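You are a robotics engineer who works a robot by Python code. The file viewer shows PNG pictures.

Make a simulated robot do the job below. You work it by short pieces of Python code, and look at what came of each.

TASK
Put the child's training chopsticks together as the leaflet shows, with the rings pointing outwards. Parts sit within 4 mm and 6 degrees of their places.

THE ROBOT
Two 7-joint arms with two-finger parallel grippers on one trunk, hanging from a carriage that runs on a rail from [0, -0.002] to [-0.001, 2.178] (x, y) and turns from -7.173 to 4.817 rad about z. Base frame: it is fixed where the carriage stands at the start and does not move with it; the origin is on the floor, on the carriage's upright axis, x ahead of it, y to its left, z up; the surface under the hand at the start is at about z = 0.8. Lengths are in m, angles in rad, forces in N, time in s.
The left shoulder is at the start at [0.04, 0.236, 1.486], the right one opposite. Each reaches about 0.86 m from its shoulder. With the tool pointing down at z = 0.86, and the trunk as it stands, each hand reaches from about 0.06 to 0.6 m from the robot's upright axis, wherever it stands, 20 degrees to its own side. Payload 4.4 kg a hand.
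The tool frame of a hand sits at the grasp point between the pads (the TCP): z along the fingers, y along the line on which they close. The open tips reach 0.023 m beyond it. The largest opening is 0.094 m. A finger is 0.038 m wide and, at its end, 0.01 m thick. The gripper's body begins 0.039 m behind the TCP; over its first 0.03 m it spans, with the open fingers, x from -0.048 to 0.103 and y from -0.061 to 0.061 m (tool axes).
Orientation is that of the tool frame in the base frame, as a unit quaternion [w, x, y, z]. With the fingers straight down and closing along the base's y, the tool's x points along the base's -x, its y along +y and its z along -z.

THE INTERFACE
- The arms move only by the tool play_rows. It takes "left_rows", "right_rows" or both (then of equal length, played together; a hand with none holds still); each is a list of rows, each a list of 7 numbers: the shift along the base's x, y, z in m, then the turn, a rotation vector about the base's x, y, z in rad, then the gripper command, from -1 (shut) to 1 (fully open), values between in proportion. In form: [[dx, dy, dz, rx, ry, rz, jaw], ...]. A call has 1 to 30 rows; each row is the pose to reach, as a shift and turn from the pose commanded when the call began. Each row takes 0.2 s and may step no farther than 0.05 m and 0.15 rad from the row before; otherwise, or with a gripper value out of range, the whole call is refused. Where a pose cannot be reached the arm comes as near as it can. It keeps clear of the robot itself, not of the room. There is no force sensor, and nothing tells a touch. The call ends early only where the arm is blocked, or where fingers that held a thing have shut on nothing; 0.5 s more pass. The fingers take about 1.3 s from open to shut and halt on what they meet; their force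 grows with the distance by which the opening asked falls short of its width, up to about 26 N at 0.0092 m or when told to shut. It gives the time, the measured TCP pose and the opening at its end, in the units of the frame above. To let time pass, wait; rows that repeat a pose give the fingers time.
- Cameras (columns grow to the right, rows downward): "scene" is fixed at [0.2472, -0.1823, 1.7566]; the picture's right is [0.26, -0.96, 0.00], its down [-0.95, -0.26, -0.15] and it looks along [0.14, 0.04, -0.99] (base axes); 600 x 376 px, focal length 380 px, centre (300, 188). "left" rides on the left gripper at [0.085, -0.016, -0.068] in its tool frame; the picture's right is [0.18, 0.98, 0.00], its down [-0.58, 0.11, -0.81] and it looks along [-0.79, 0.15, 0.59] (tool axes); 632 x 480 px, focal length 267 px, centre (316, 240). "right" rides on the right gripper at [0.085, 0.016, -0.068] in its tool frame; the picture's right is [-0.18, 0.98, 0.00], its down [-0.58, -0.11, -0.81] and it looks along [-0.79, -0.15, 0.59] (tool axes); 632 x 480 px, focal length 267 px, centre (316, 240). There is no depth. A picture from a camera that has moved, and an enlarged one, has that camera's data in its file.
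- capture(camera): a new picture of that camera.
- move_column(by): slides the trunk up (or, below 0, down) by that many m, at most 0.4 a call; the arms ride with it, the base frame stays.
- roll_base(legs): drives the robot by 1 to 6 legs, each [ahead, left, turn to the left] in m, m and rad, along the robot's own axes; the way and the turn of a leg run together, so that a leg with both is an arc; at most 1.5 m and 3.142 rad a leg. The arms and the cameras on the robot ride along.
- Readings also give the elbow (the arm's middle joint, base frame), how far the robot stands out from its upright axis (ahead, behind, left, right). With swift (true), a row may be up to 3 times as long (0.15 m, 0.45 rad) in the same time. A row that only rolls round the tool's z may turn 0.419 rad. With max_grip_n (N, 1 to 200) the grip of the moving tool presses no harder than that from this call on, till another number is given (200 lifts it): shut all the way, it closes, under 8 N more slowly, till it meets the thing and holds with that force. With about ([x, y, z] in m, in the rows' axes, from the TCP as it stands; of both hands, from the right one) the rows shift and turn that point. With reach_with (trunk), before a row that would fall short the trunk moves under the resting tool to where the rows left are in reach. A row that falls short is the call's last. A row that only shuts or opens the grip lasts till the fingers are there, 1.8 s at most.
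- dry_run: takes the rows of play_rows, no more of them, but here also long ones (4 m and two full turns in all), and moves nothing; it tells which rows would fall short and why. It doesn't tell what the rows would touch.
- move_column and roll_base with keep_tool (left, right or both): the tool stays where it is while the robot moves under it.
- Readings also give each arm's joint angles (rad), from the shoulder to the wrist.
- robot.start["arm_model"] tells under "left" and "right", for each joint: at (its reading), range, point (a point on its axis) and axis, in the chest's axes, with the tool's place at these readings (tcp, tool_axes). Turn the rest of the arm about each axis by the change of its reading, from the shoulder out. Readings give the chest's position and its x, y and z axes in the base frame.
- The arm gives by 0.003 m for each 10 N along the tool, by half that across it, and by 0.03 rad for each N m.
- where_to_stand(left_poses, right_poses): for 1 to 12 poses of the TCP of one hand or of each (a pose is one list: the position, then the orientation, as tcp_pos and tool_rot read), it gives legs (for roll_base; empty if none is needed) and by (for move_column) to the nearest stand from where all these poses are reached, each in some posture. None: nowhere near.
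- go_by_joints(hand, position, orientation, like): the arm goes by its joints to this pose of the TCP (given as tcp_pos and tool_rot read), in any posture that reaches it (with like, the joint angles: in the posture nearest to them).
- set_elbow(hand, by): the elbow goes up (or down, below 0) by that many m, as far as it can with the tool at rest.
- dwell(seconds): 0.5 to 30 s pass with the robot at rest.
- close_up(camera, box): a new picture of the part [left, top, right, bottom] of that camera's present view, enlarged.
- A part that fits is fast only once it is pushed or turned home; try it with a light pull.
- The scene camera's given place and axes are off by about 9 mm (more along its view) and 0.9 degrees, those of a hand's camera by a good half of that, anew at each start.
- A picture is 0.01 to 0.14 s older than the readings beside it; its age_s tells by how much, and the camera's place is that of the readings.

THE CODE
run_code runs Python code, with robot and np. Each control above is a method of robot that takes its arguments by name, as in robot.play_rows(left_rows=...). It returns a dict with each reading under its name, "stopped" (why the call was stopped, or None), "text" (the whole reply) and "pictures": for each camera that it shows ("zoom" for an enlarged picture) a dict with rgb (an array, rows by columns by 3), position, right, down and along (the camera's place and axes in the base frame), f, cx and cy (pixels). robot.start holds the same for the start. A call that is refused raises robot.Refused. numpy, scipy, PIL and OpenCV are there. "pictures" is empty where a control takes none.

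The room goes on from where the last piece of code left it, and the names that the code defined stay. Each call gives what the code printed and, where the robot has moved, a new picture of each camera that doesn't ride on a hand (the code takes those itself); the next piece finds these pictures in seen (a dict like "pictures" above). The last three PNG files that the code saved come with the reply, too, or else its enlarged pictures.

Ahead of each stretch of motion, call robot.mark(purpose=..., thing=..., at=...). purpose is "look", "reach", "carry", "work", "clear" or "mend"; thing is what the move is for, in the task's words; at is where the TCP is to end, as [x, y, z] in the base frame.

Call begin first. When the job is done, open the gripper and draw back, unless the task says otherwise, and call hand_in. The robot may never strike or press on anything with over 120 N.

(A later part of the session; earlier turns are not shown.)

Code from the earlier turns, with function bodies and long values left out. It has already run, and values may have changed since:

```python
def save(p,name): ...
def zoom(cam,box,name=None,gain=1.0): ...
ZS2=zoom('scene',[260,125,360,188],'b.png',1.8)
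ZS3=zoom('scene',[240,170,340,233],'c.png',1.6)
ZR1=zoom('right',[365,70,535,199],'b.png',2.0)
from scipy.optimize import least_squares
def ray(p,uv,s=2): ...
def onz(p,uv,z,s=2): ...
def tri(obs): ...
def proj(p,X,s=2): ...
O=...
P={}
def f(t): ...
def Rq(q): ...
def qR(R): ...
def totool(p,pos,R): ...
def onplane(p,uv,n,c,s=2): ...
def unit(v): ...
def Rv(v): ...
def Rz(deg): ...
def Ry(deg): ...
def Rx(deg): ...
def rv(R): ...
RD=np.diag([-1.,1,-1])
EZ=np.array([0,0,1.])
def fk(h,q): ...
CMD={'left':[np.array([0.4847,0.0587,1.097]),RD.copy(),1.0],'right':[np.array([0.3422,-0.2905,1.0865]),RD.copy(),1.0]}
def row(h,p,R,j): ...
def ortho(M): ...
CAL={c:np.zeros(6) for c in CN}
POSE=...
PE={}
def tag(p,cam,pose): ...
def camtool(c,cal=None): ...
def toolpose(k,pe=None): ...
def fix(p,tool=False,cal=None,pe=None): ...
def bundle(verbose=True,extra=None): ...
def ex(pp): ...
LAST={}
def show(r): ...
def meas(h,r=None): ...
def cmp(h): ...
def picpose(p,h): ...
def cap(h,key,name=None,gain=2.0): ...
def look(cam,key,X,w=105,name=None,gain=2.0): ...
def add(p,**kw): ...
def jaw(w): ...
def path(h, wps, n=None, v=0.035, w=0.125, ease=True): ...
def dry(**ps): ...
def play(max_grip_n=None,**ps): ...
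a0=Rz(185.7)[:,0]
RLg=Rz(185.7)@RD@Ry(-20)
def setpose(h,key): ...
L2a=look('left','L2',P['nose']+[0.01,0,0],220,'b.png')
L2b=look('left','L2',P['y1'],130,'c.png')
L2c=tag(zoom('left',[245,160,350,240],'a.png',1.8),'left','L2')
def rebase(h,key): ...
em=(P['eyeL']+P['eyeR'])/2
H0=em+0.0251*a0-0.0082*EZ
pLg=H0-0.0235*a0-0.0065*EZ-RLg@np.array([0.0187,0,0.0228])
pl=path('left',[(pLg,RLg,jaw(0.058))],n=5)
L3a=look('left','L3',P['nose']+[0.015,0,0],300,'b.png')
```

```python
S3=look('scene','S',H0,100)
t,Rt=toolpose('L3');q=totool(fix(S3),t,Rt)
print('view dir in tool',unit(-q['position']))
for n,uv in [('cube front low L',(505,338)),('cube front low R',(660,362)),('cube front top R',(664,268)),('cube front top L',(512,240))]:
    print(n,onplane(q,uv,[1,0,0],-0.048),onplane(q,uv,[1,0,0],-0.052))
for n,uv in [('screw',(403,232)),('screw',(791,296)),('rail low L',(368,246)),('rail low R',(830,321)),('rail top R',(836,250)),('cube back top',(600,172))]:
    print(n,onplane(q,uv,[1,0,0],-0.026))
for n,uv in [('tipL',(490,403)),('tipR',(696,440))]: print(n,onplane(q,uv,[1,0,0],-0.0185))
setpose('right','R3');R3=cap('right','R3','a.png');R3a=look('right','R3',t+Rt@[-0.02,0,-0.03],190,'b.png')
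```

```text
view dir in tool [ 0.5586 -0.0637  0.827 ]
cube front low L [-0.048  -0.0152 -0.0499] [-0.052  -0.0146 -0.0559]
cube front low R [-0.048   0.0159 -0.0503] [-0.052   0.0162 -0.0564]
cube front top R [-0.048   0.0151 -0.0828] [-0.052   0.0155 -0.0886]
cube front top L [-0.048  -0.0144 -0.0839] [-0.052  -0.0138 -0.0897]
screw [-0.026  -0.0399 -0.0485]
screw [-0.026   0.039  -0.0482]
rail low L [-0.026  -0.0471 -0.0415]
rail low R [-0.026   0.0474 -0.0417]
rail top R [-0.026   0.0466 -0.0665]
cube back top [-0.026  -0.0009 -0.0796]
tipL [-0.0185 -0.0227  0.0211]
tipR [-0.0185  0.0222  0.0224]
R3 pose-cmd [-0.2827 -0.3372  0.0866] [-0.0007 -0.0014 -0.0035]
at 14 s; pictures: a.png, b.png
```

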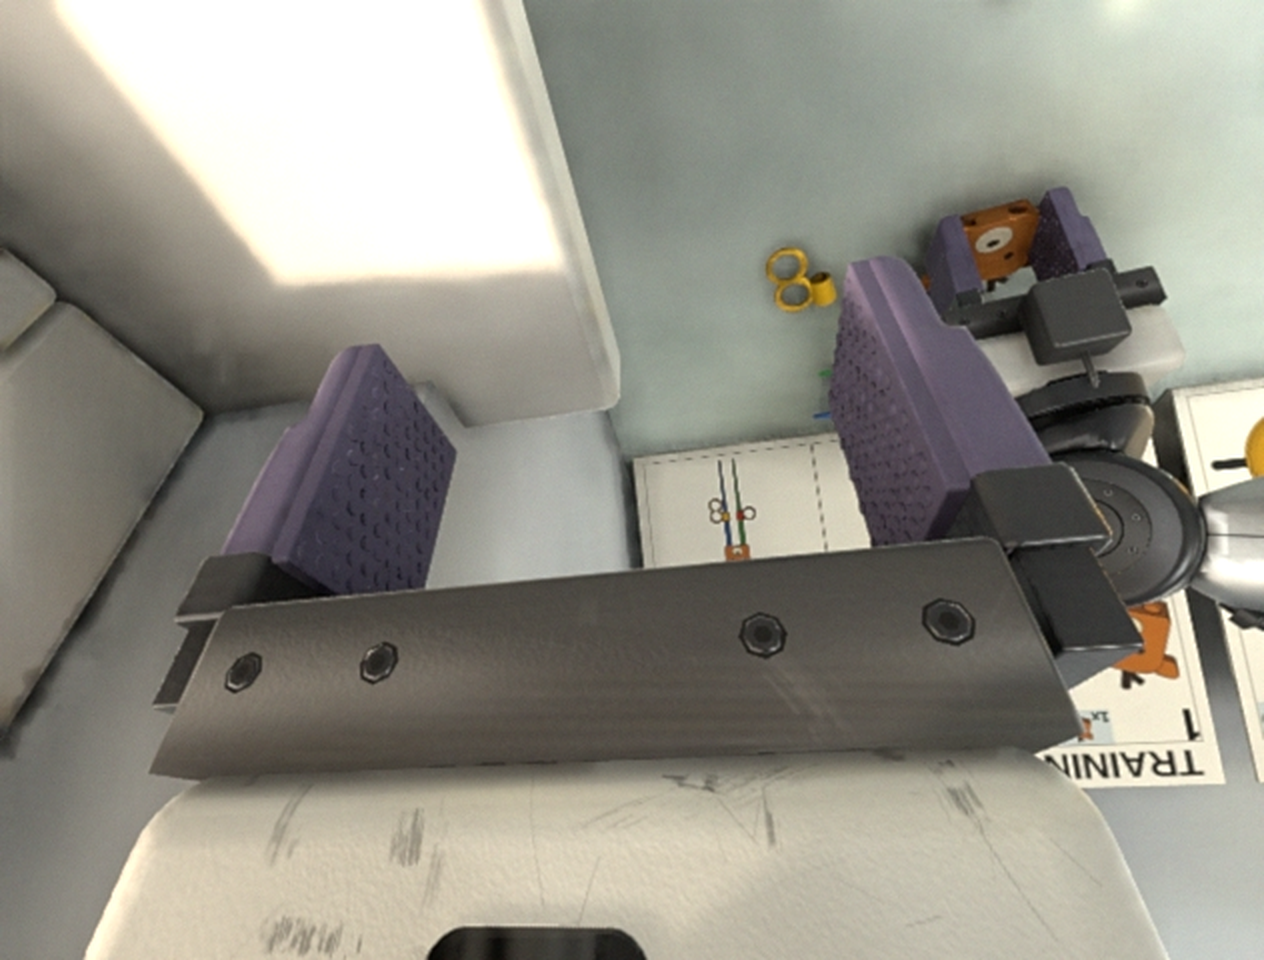

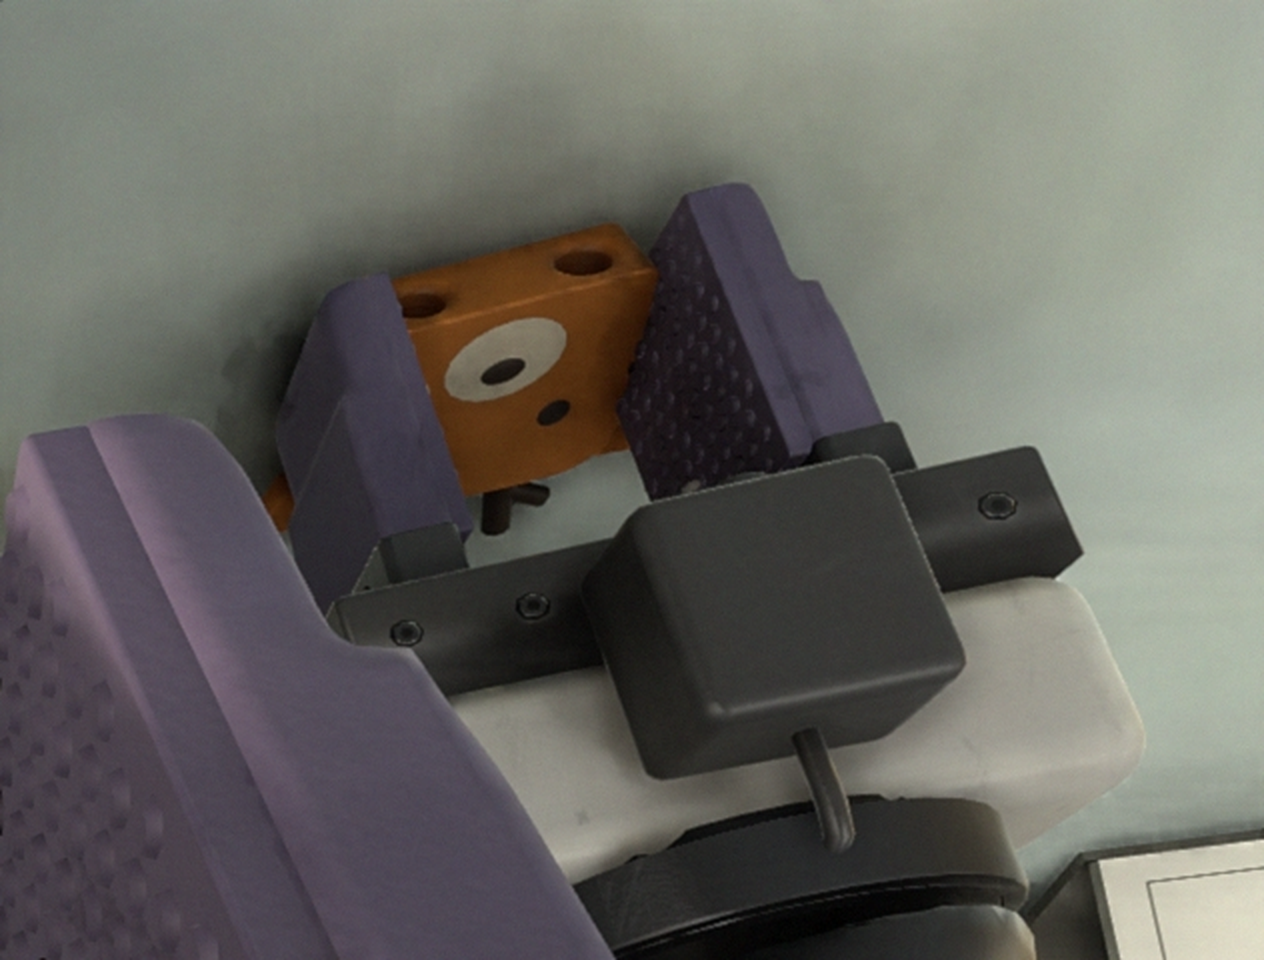

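```python
q2=totool(fix(R3a),t,Rt)
for n,u1,u2 in [('lowL',(505,340),(884,457)),('lowR',(658,362),(636,512)),('topR',(660,267),(716,712)),('topL',(510,244),(962,660)),('backR',(680,188),(650,775)),('screwL',(403,232),(997,505)),('screwR',(791,296),(406,633)),('tipL',(492,404),(687,195)),('tipR',(695,440),(387,275))]:
    X,e=tri([(q,u1),(q2,u2)]);W_=t+Rt@X-H0;print(n,X,e,'s,h',W_@a0,W_[2])
for k,uv in(('holeL',(584,262)),('holeR',(418,305))):
    X=onplane(fix(R3a),uv,a0,H0@a0);print(k,X-H0)
for k,uv in(('holeL',(952,146)),('holeR',(783,192))):
    X=onplane(fix(ZR1),uv,a0,H0@a0);print(k,X-H0)
print(proj(fix(R3a),P['nose']),proj(fix(R3a),P['eyeL']))
R3b=look('right','R3',H0,105,'a.png',2.5)
```

```text
lowL [-0.0473 -0.015  -0.0486] [0.0005 0.0005] s,h 0.014605262523742672 0.08399589199048496
lowR [-0.0467  0.0154 -0.0484] [0.0001 0.0001] s,h 0.014203482574075886 0.08343650117928758
topR [-0.0464  0.0144 -0.0808] [0.0003 0.0003] s,h 0.002789533788971711 0.11378740832269918
topL [-0.0463 -0.0147 -0.0803] [0.0004 0.0004] s,h 0.0028146994565801426 0.11345067287092436
backR [-0.0274  0.0152 -0.0808] [0.0002 0.0002] s,h -0.015043139563220209 0.10726562352065638
screwL [-0.0257 -0.0395 -0.0488] [0.0005 0.0005] s,h -0.0057251607821577274 0.07688935685287435
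screwR [-0.0262  0.0394 -0.049 ] [0.0005 0.0005] s,h -0.005257663577859325 0.07682761822597184
tipL [-0.0183 -0.0222  0.0215] [0.0001 0.0001] s,h 0.011253550982534877 0.008196148575571605
tipR [-0.0189  0.0225  0.0211] [0.0006 0.0006] s,h 0.011747373685052034 0.008559709040803165
holeL [-0.0012  0.012   0.003 ]
holeR [ 0.0014 -0.0138  0.0029]
holeL [-0.0012  0.012   0.0026]
holeR [ 0.0014 -0.0137  0.0026]
[501.6083 368.6295] [552.5325 409.7502]
at 14 s; pictures: a.png
```

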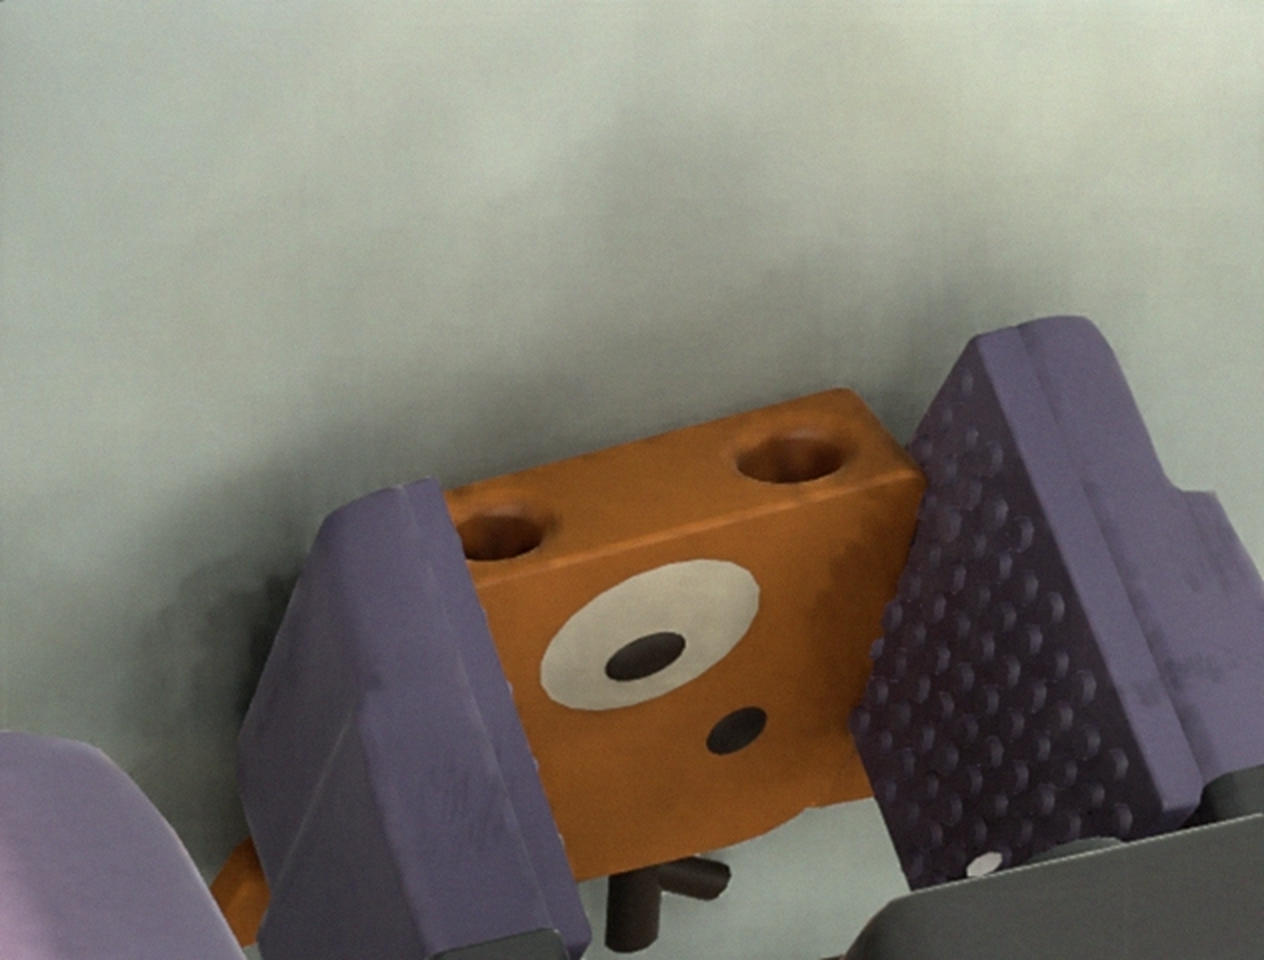

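```python
def Lgrip(th,back=0.023):
    Rg=Rz(185.7)@RD@Ry(-th);return H0-back*a0-0.0068*EZ-Rg@np.array([0.0187,0,0.0228]),Rg
for th in(25,26,27,28,30):
    print(th,dry(left=path('left',[(*Lgrip(th),0.1)],n=3)))
L3b=look('left','L3',P['y1'],130,'a.png');L3c=look('left','L3',P['r1']+[0,-0.005,0],105,'b.png')
```

```text
25 every row is in reach
26 every row is in reach
27 every row is in reach
28 every row is in reach
30 every row is in reach
at 14 s; pictures: scene, a.png, b.png
```

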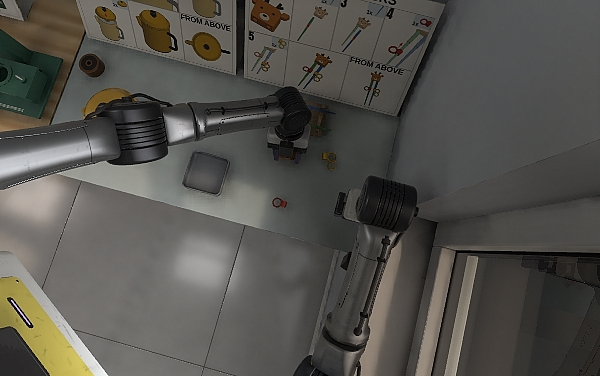

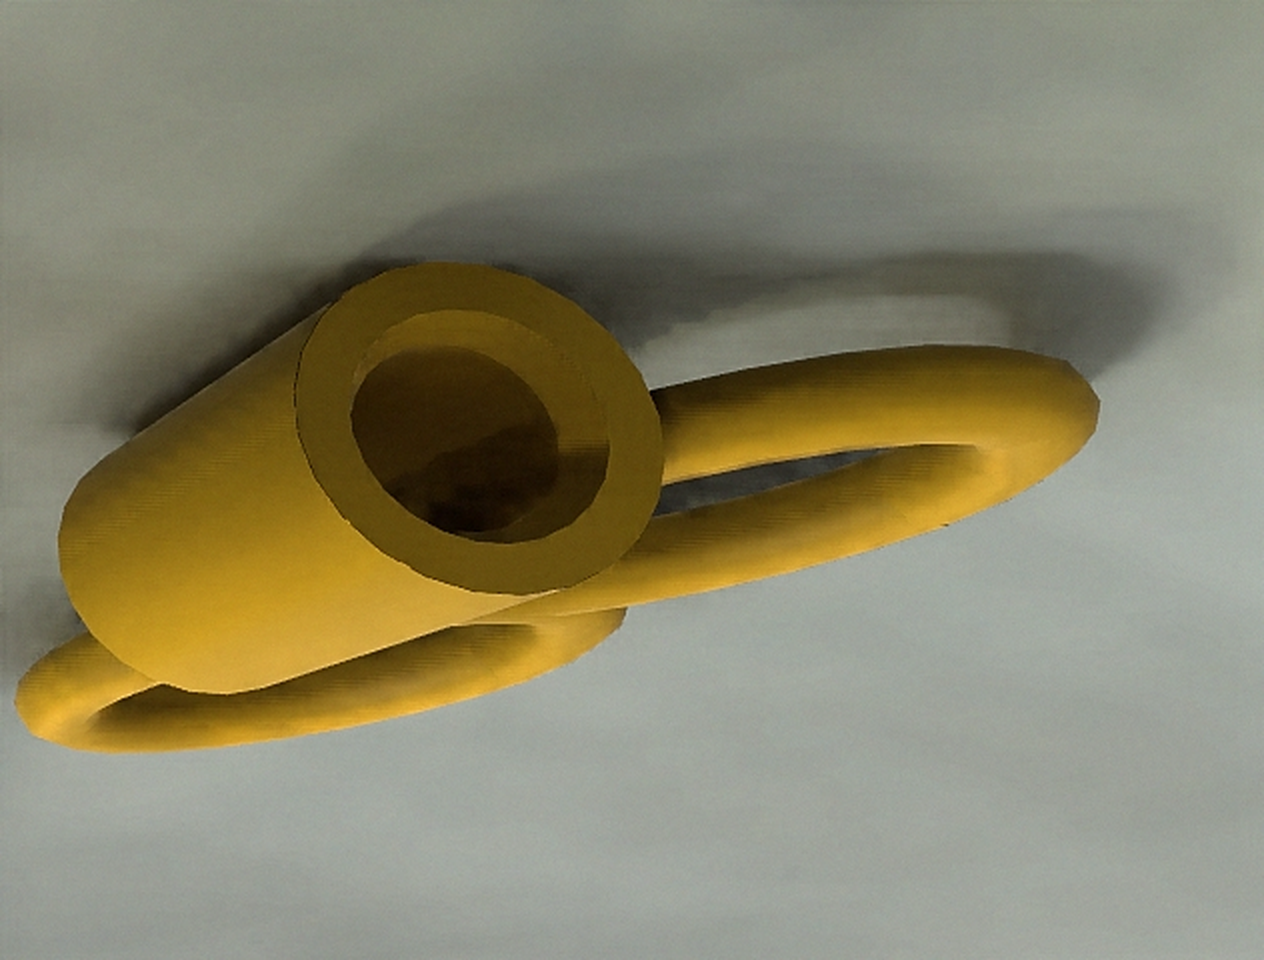

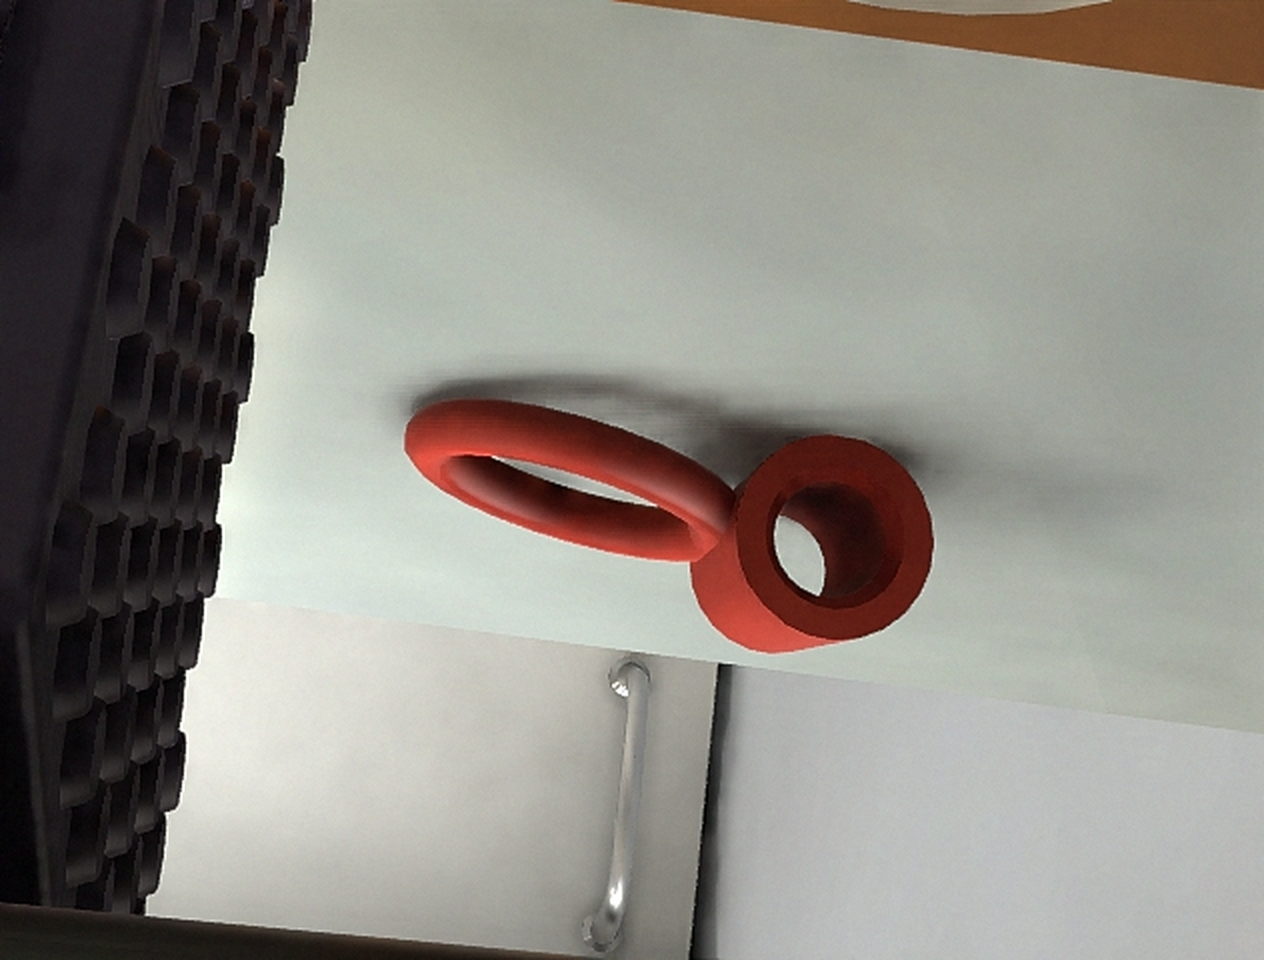

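```python
add(L3b,y1=(718,479));add(L3c,r1=(574,480),rw=(834,537));O['yw']=[(L2b,(436,331)),(L3b,(480,427)),(ZS2,(776,335))]
pLg,RLg=Lgrip(28)
robot.mark(purpose='mend',thing='deer head of the chopsticks',at=pLg.tolist())
j=jaw(0.054);first=(CMD['left'][0].copy(),CMD['left'][1].copy(),j)
pl=[first]+[(p,R_,j) for p,R_,_ in path('left',[(pLg,RLg,j)],n=3)]+[(pLg,RLg,-1)]
r=play(left=pl)
setpose('left','L4');L4=cap('left','L4','a.png');L4a=look('left','L4',P['nose']+[0.015,0,0],300,'b.png')
for k in('nose','eyeL','eyeR','antL','antR'):print(k,proj(fix(L4a),P[k]))
S4=look('scene','S',H0,100,'c.png');
```

```text
y1 pred err [-5.7982  5.7464]
r1 pred err [-8.3933 -7.1764]
rw pred err [-6.3463 -6.6752]
time: 17.2
left_tcp_pos: [0.4752, -0.093, 0.8322]
left_tool_rot: [0.013, 0.969, 0.048, -0.243]
left_opening: 0.0432
left_joint angles: [0.717, -0.012, -0.714, 0.309, 0.944, -1.302, -2.384]
left_elbow: [0.3653, 0.0914, 1.1802]
right_tcp_pos: [0.3429, -0.2908, 1.0469]
right_tool_rot: [0.0, 0.002, 1.0, 0.0]
right_opening: 0.094
right_joint angles: [0.429, 0.182, -0.527, 1.66, 0.386, -1.932, 0.002]
right_elbow: [0.028, -0.2768, 1.1193]
left joints allow a turn about the tool's z of: [0.524, -5.411]
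trunk travel left (down, up): [-0.583, 0.187]
robot x, y, heading: [0.0025, 0.0808, -0.578]
stands out: [0.604, 0.094, 0.303, 0.359]
chest position: [0.0003, 0.0809, 1.4457]
chest axes: [[0.838, -0.5457, 0.0], [0.5457, 0.838, 0.0], [0.0, 0.0, 1.0]]
left cmd [ 0.4758 -0.0941  0.8294] fk-cmd [-1.2249  0.164   0.9421] read-cmd [-0.6433  1.1161  2.7575] rot fk [-0.0005  0.004  -0.0023] rot read [-0.0021  0.0026 -0.    ]
right cmd [ 0.3422 -0.2905  1.0465] fk-cmd [ 0.0203 -0.4904 -0.4803] read-cmd [ 0.7 -0.3  0.4] rot fk [ 0.0004 -0.002  -0.0036] rot read [ 0.     0.    -0.004]
L4 pose-cmd [-0.6917  0.4319  1.831 ] [-0.0004  0.0036 -0.0016]
nose [589.3817 535.2998]
eyeL [486.1461 468.446 ]
eyeR [732.2709 504.6164]
antL [531.3509 147.2797]
antR [882.4414 211.5492]
at 17 s; pictures: scene, a.png, b.png, c.png
```

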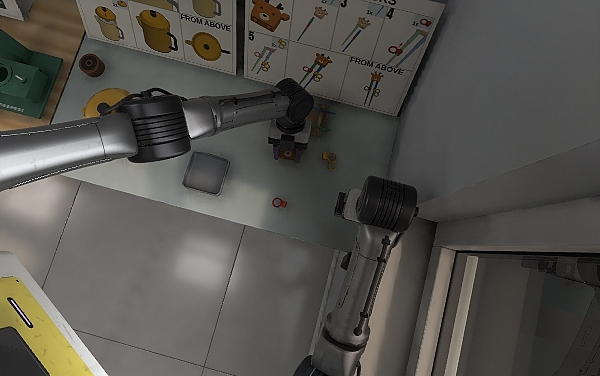

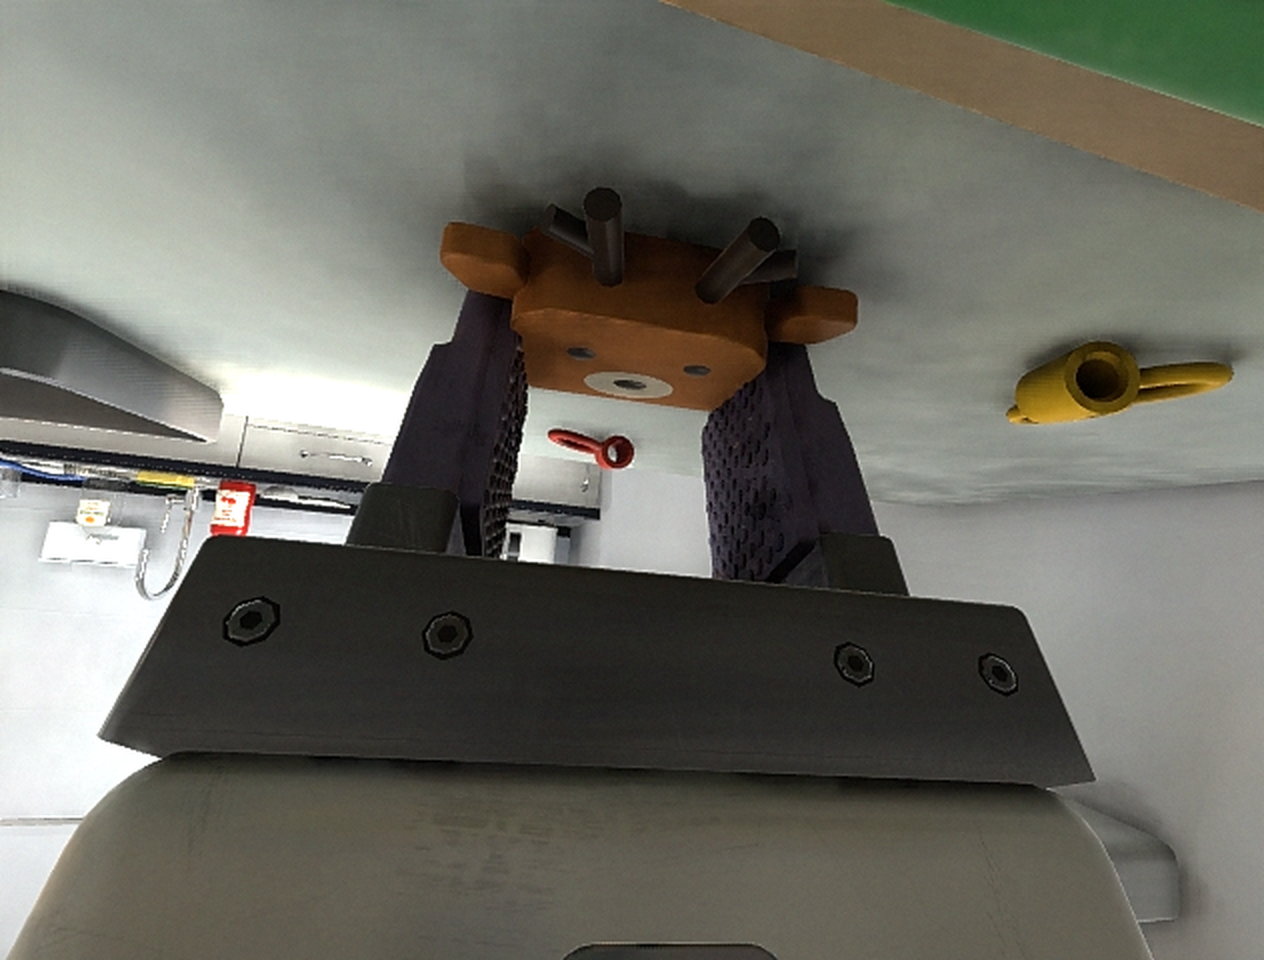

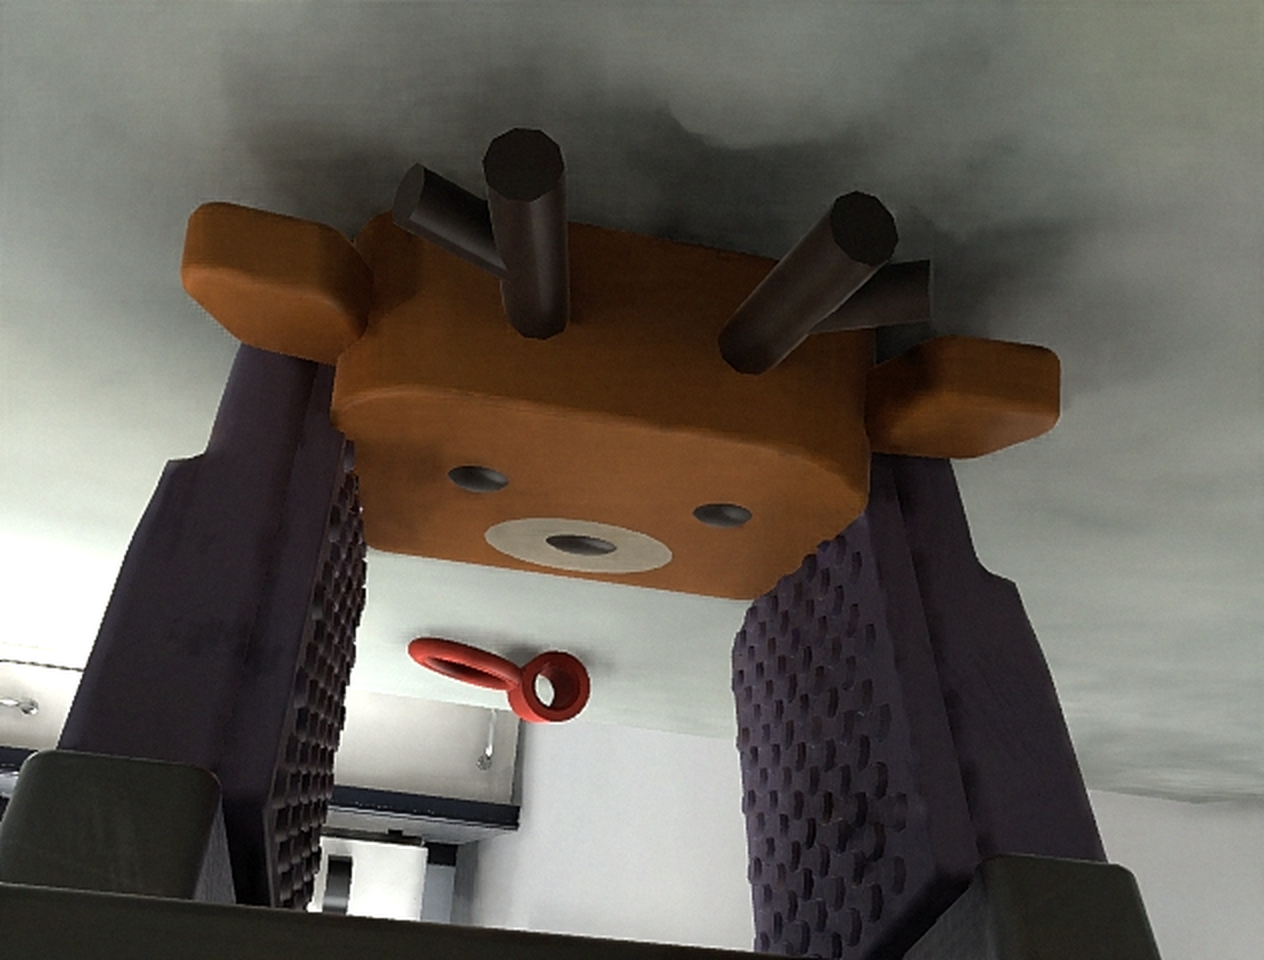

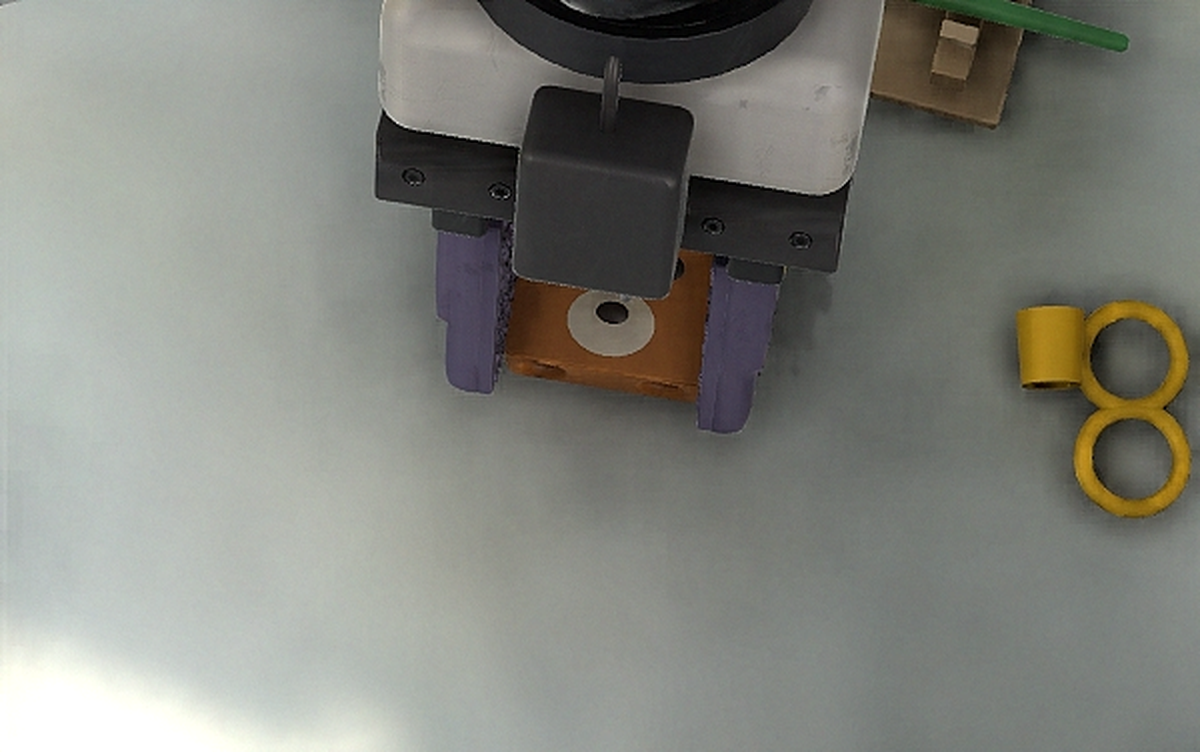

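```python
add(L4a,rw=(556,686),r1=(467,664));add(L4,yw=(1102,378))
bundle(False,ex);print(PE['L4'],CAL)
em=(P['eyeL']+P['eyeR'])/2;H0=em+0.0251*a0-0.0082*EZ;RH0=Rz(185.7);print(H0)
HM={k:RH0.T@(P[k]-H0) for k in('nose','eyeL','eyeR','antL','antR')};print(HM)
t,Rt=toolpose('L4');HT=[Rt.T@(H0-t),Rt.T@RH0]
def fithead(p,obs,sr=(0.003,0.003,0.02)):
    q=fix(p,True)
    def res(x): return np.r_[np.concatenate([proj(q,HT[0]+x[:3]+HT[1]@Rv(x[3:])@HM[k])-uv for k,uv in obs.items()])/1.5,x[3:]/sr,x[:3]/0.002]
    s=least_squares(res,np.zeros(6),x_scale=0.001);print('shift in head axes',HT[1].T@s.x[:3]*1e3,'deg',np.degrees(s.x[3:]),s.fun[:2*len(obs)]*1.5)
    return [HT[0]+s.x[:3],HT[1]@Rv(s.x[3:])]
HOBS=dict(nose=(581,545),eyeL=(478,479),eyeR=(722,515),antL=(524,164),antR=(864,228))
HT=fithead(L4a,HOBS);print(HT)
def toolfor(T,p,Rw):
    Rt=Rw@T[1].T;return p-Rt@T[0],Rt
HA=np.array([0.47,0.02,0.88]);RHA=Rz(260)
pA,RA=toolfor(HT,HA,RHA)
pl=path('left',[(CMD['left'][0]+[-0.003,0.004,0.04],CMD['left'][1],-1),(pA,RA,-1)],v=0.025);print(len(pl),dry(left=pl))
robot.mark(purpose='carry',thing='deer head of the chopsticks',at=pA.tolist())
r=play(left=pl)
L5a=look('left','L4',P['nose']+[0.015,0,0],300,'b.png');print(L5a['cx'],L5a['cy'],L4a['cx'],L4a['cy'])
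```

```text
rw pred err [ 0.2991 -4.2157]
r1 pred err [-0.7545 -4.7645]
[ 0.     -0.     -0.0004  0.0001 -0.0002  0.0001] {'scene': array([-0.0038, -0.0021,  0.0093,  0.0104,  0.0035,  0.004 ]), 'left': array([-0.0051,  0.0031,  0.0017, -0.0043, -0.0088, -0.0062]), 'right': array([-0.0039,  0.0026,  0.0007, -0.0025, -0.002 ,  0.0096])}
[ 0.4587 -0.0959  0.8077]
{'nose': array([-0.0131,  0.    ,  0.0088]), 'eyeL': array([-0.025 , -0.011 ,  0.0082]), 'eyeR': array([-0.0252,  0.011 ,  0.0082]), 'antL': array([-0.0562, -0.0112, -0.    ]), 'antR': array([-0.0564,  0.011 , -0.0001])}
shift in head axes [ 1.2755 -0.7043 -0.1279] deg [ 0.0312 -0.2203 -0.2414] [-0.1248 -1.1703  0.5036 -0.6859 -0.5542 -0.9273 -2.0475  1.2542  2.2745  0.6063]
[array([-0.0048, -0.0001,  0.0291]), array([[-0.8831, -0.0027, -0.4691],
       [-0.0027,  1.    , -0.0005],
       [ 0.4691,  0.0008, -0.8831]])]
15 every row is in reach
time: 20.5
left_tcp_pos: [0.4725, 0.0373, 0.9051]
left_tool_rot: [0.155, 0.741, 0.626, -0.187]
left_opening: 0.0432
left_joint angles: [0.01, 0.363, -0.251, 1.602, 0.763, -1.239, -0.993]
left_elbow: [0.2593, 0.3413, 1.0917]
right_tcp_pos: [0.3428, -0.2908, 1.0469]
right_tool_rot: [0.0, 0.002, 1.0, 0.0]
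right_opening: 0.094
right_joint angles: [0.429, 0.182, -0.527, 1.66, 0.386, -1.932, 0.002]
right_elbow: [0.0262, -0.2796, 1.1214]
left joints allow a turn about the tool's z of: [2.443, -2.443]
trunk travel left (down, up): [-0.583, 0.187]
robot x, y, heading: [0.0026, 0.0808, -0.578]
stands out: [0.543, 0.094, 0.432, 0.359]
chest position: [0.0002, 0.0809, 1.4457]
chest axes: [[0.838, -0.5457, -0.0001], [0.5457, 0.838, -0.0001], [0.0001, 0.0, 1.0]]
left cmd [0.4732 0.0376 0.9034] fk-cmd [-0.2571 -0.1562  1.4518] read-cmd [-0.6833 -0.2538  1.6713] rot fk [-0.0003  0.0055  0.0043] rot read [-0.0017  0.0042  0.0029]
right cmd [ 0.3422 -0.2905  1.0465] fk-cmd [-0.1274 -0.4963 -0.5156] read-cmd [ 0.6 -0.3  0.4] rot fk [ 0.0004 -0.0019 -0.0036] rot read [ 0.     0.    -0.004]
292.8 368.4 292.8 372.6
at 21 s; pictures: scene, b.png
```

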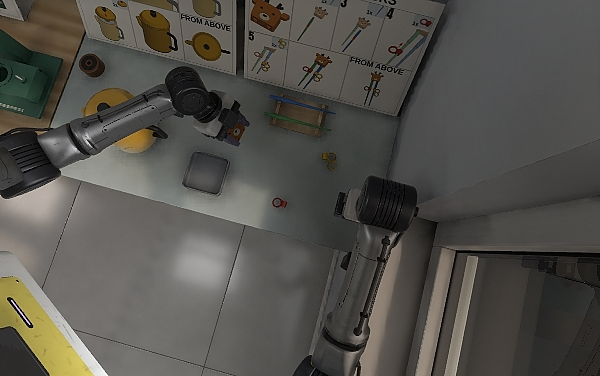

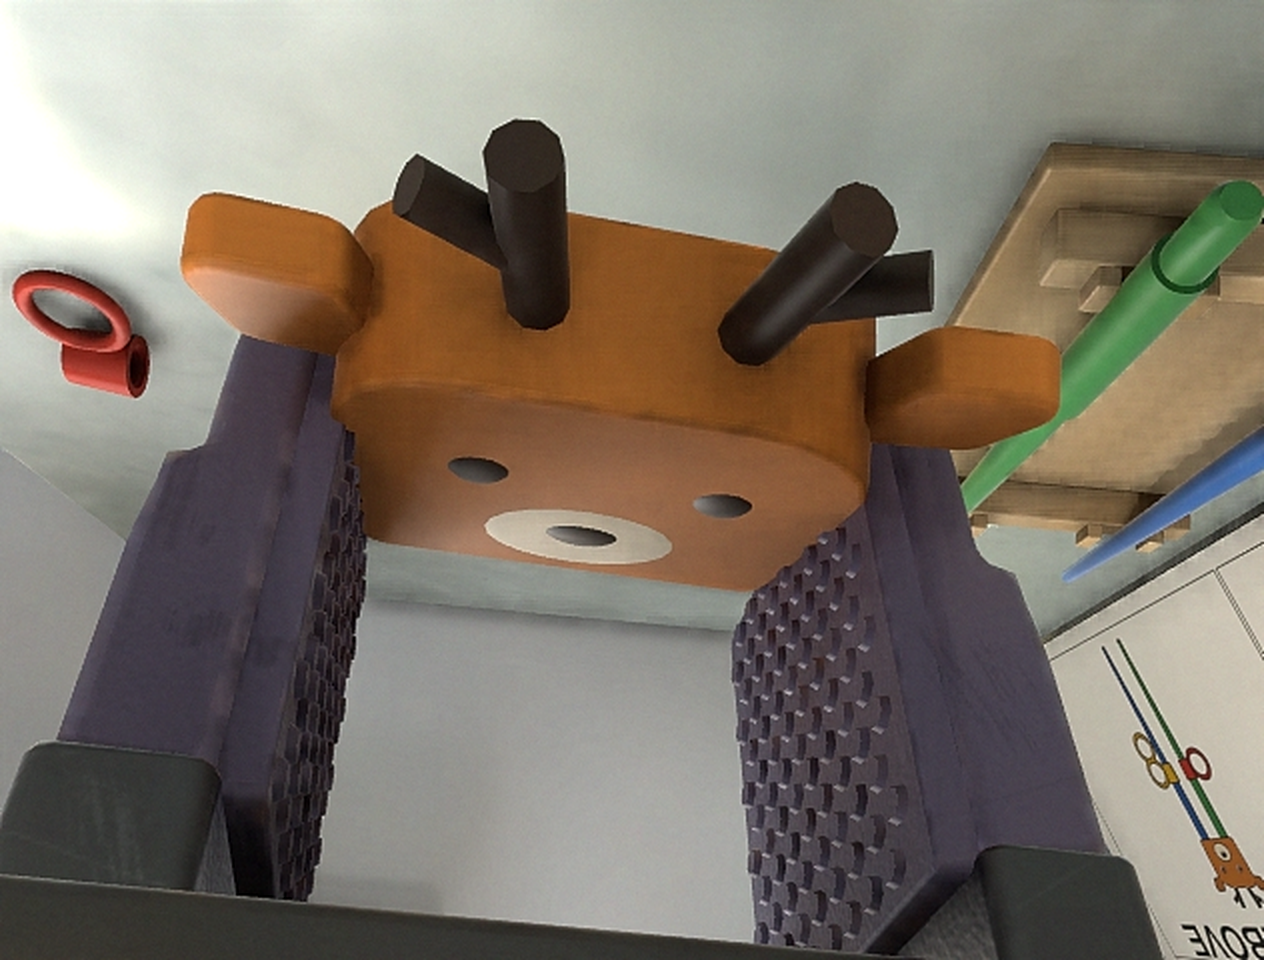

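```python
HBOX=[int(round(316-L4a['cx']/L4a['f']*266.6)),int(round(240-L4a['cy']/L4a['f']*266.6))];HBOX+=[HBOX[0]+300,HBOX[1]+228];print(HBOX)
robot.mark(purpose='reach',thing='green chopstick',at=[0.555,-0.092,0.833])
r=robot.roll_base(legs=[[-0.0075,0.028,np.radians(36)]],keep_tool='both');show(r);cmp('left');cmp('right')
setpose('left','L5');setpose('right','R5')
R5=cap('right','R5','a.png');R5a=look('right','R5',HA,105,'b.png',2.5);L5=cap('left','L5','c.png')
```

```text
[177, 63, 477, 291]
time: 26.2
left_tcp_pos: [0.4712, 0.0363, 0.9054]
left_tool_rot: [0.155, 0.746, 0.62, -0.187]
left_opening: 0.0432
left_joint angles: [0.468, -0.14, -0.681, 0.96, 0.665, -1.241, -1.272]
left_elbow: [0.2202, 0.2815, 1.1294]
right_tcp_pos: [0.3398, -0.2909, 1.0459]
right_tool_rot: [0.002, 0.002, 1.0, 0.001]
right_opening: 0.094
right_joint angles: [-0.211, 0.555, 0.195, 2.077, 0.613, -1.881, 0.166]
right_elbow: [0.0236, -0.3255, 1.1334]
trunk travel left (down, up): [-0.583, 0.187]
robot x, y, heading: [-0.0013, 0.1115, 0.048]
stands out: [0.542, 0.094, 0.299, 0.509]
chest position: [-0.0001, 0.1097, 1.446]
chest axes: [[0.999, 0.0447, 0.0], [-0.0447, 0.999, 0.0001], [0.0, -0.0001, 1.0]]
left cmd [0.4732 0.0376 0.9034] fk-cmd [-1.6707 -3.3104  1.3211] read-cmd [-1.9833 -1.2538  1.9713] rot fk [-0.0027  0.0014 -0.0094] rot read [-0.0023  0.0005 -0.0123]
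right cmd [ 0.3422 -0.2905  1.0465] fk-cmd [-1.846  -2.1334 -0.2781] read-cmd [-2.4 -0.4 -0.6] rot fk [ 0.0019 -0.0053 -0.0036] rot read [ 0.002 -0.004 -0.004]
L5 pose-cmd [-1.1484 -1.6353  1.1798] [-0.0014  0.0011 -0.01  ]
R5 pose-cmd [-2.6256 -1.4999 -0.0089] [ 0.0021 -0.0044 -0.0038]
at 26 s; pictures: scene, a.png, b.png, c.png
```

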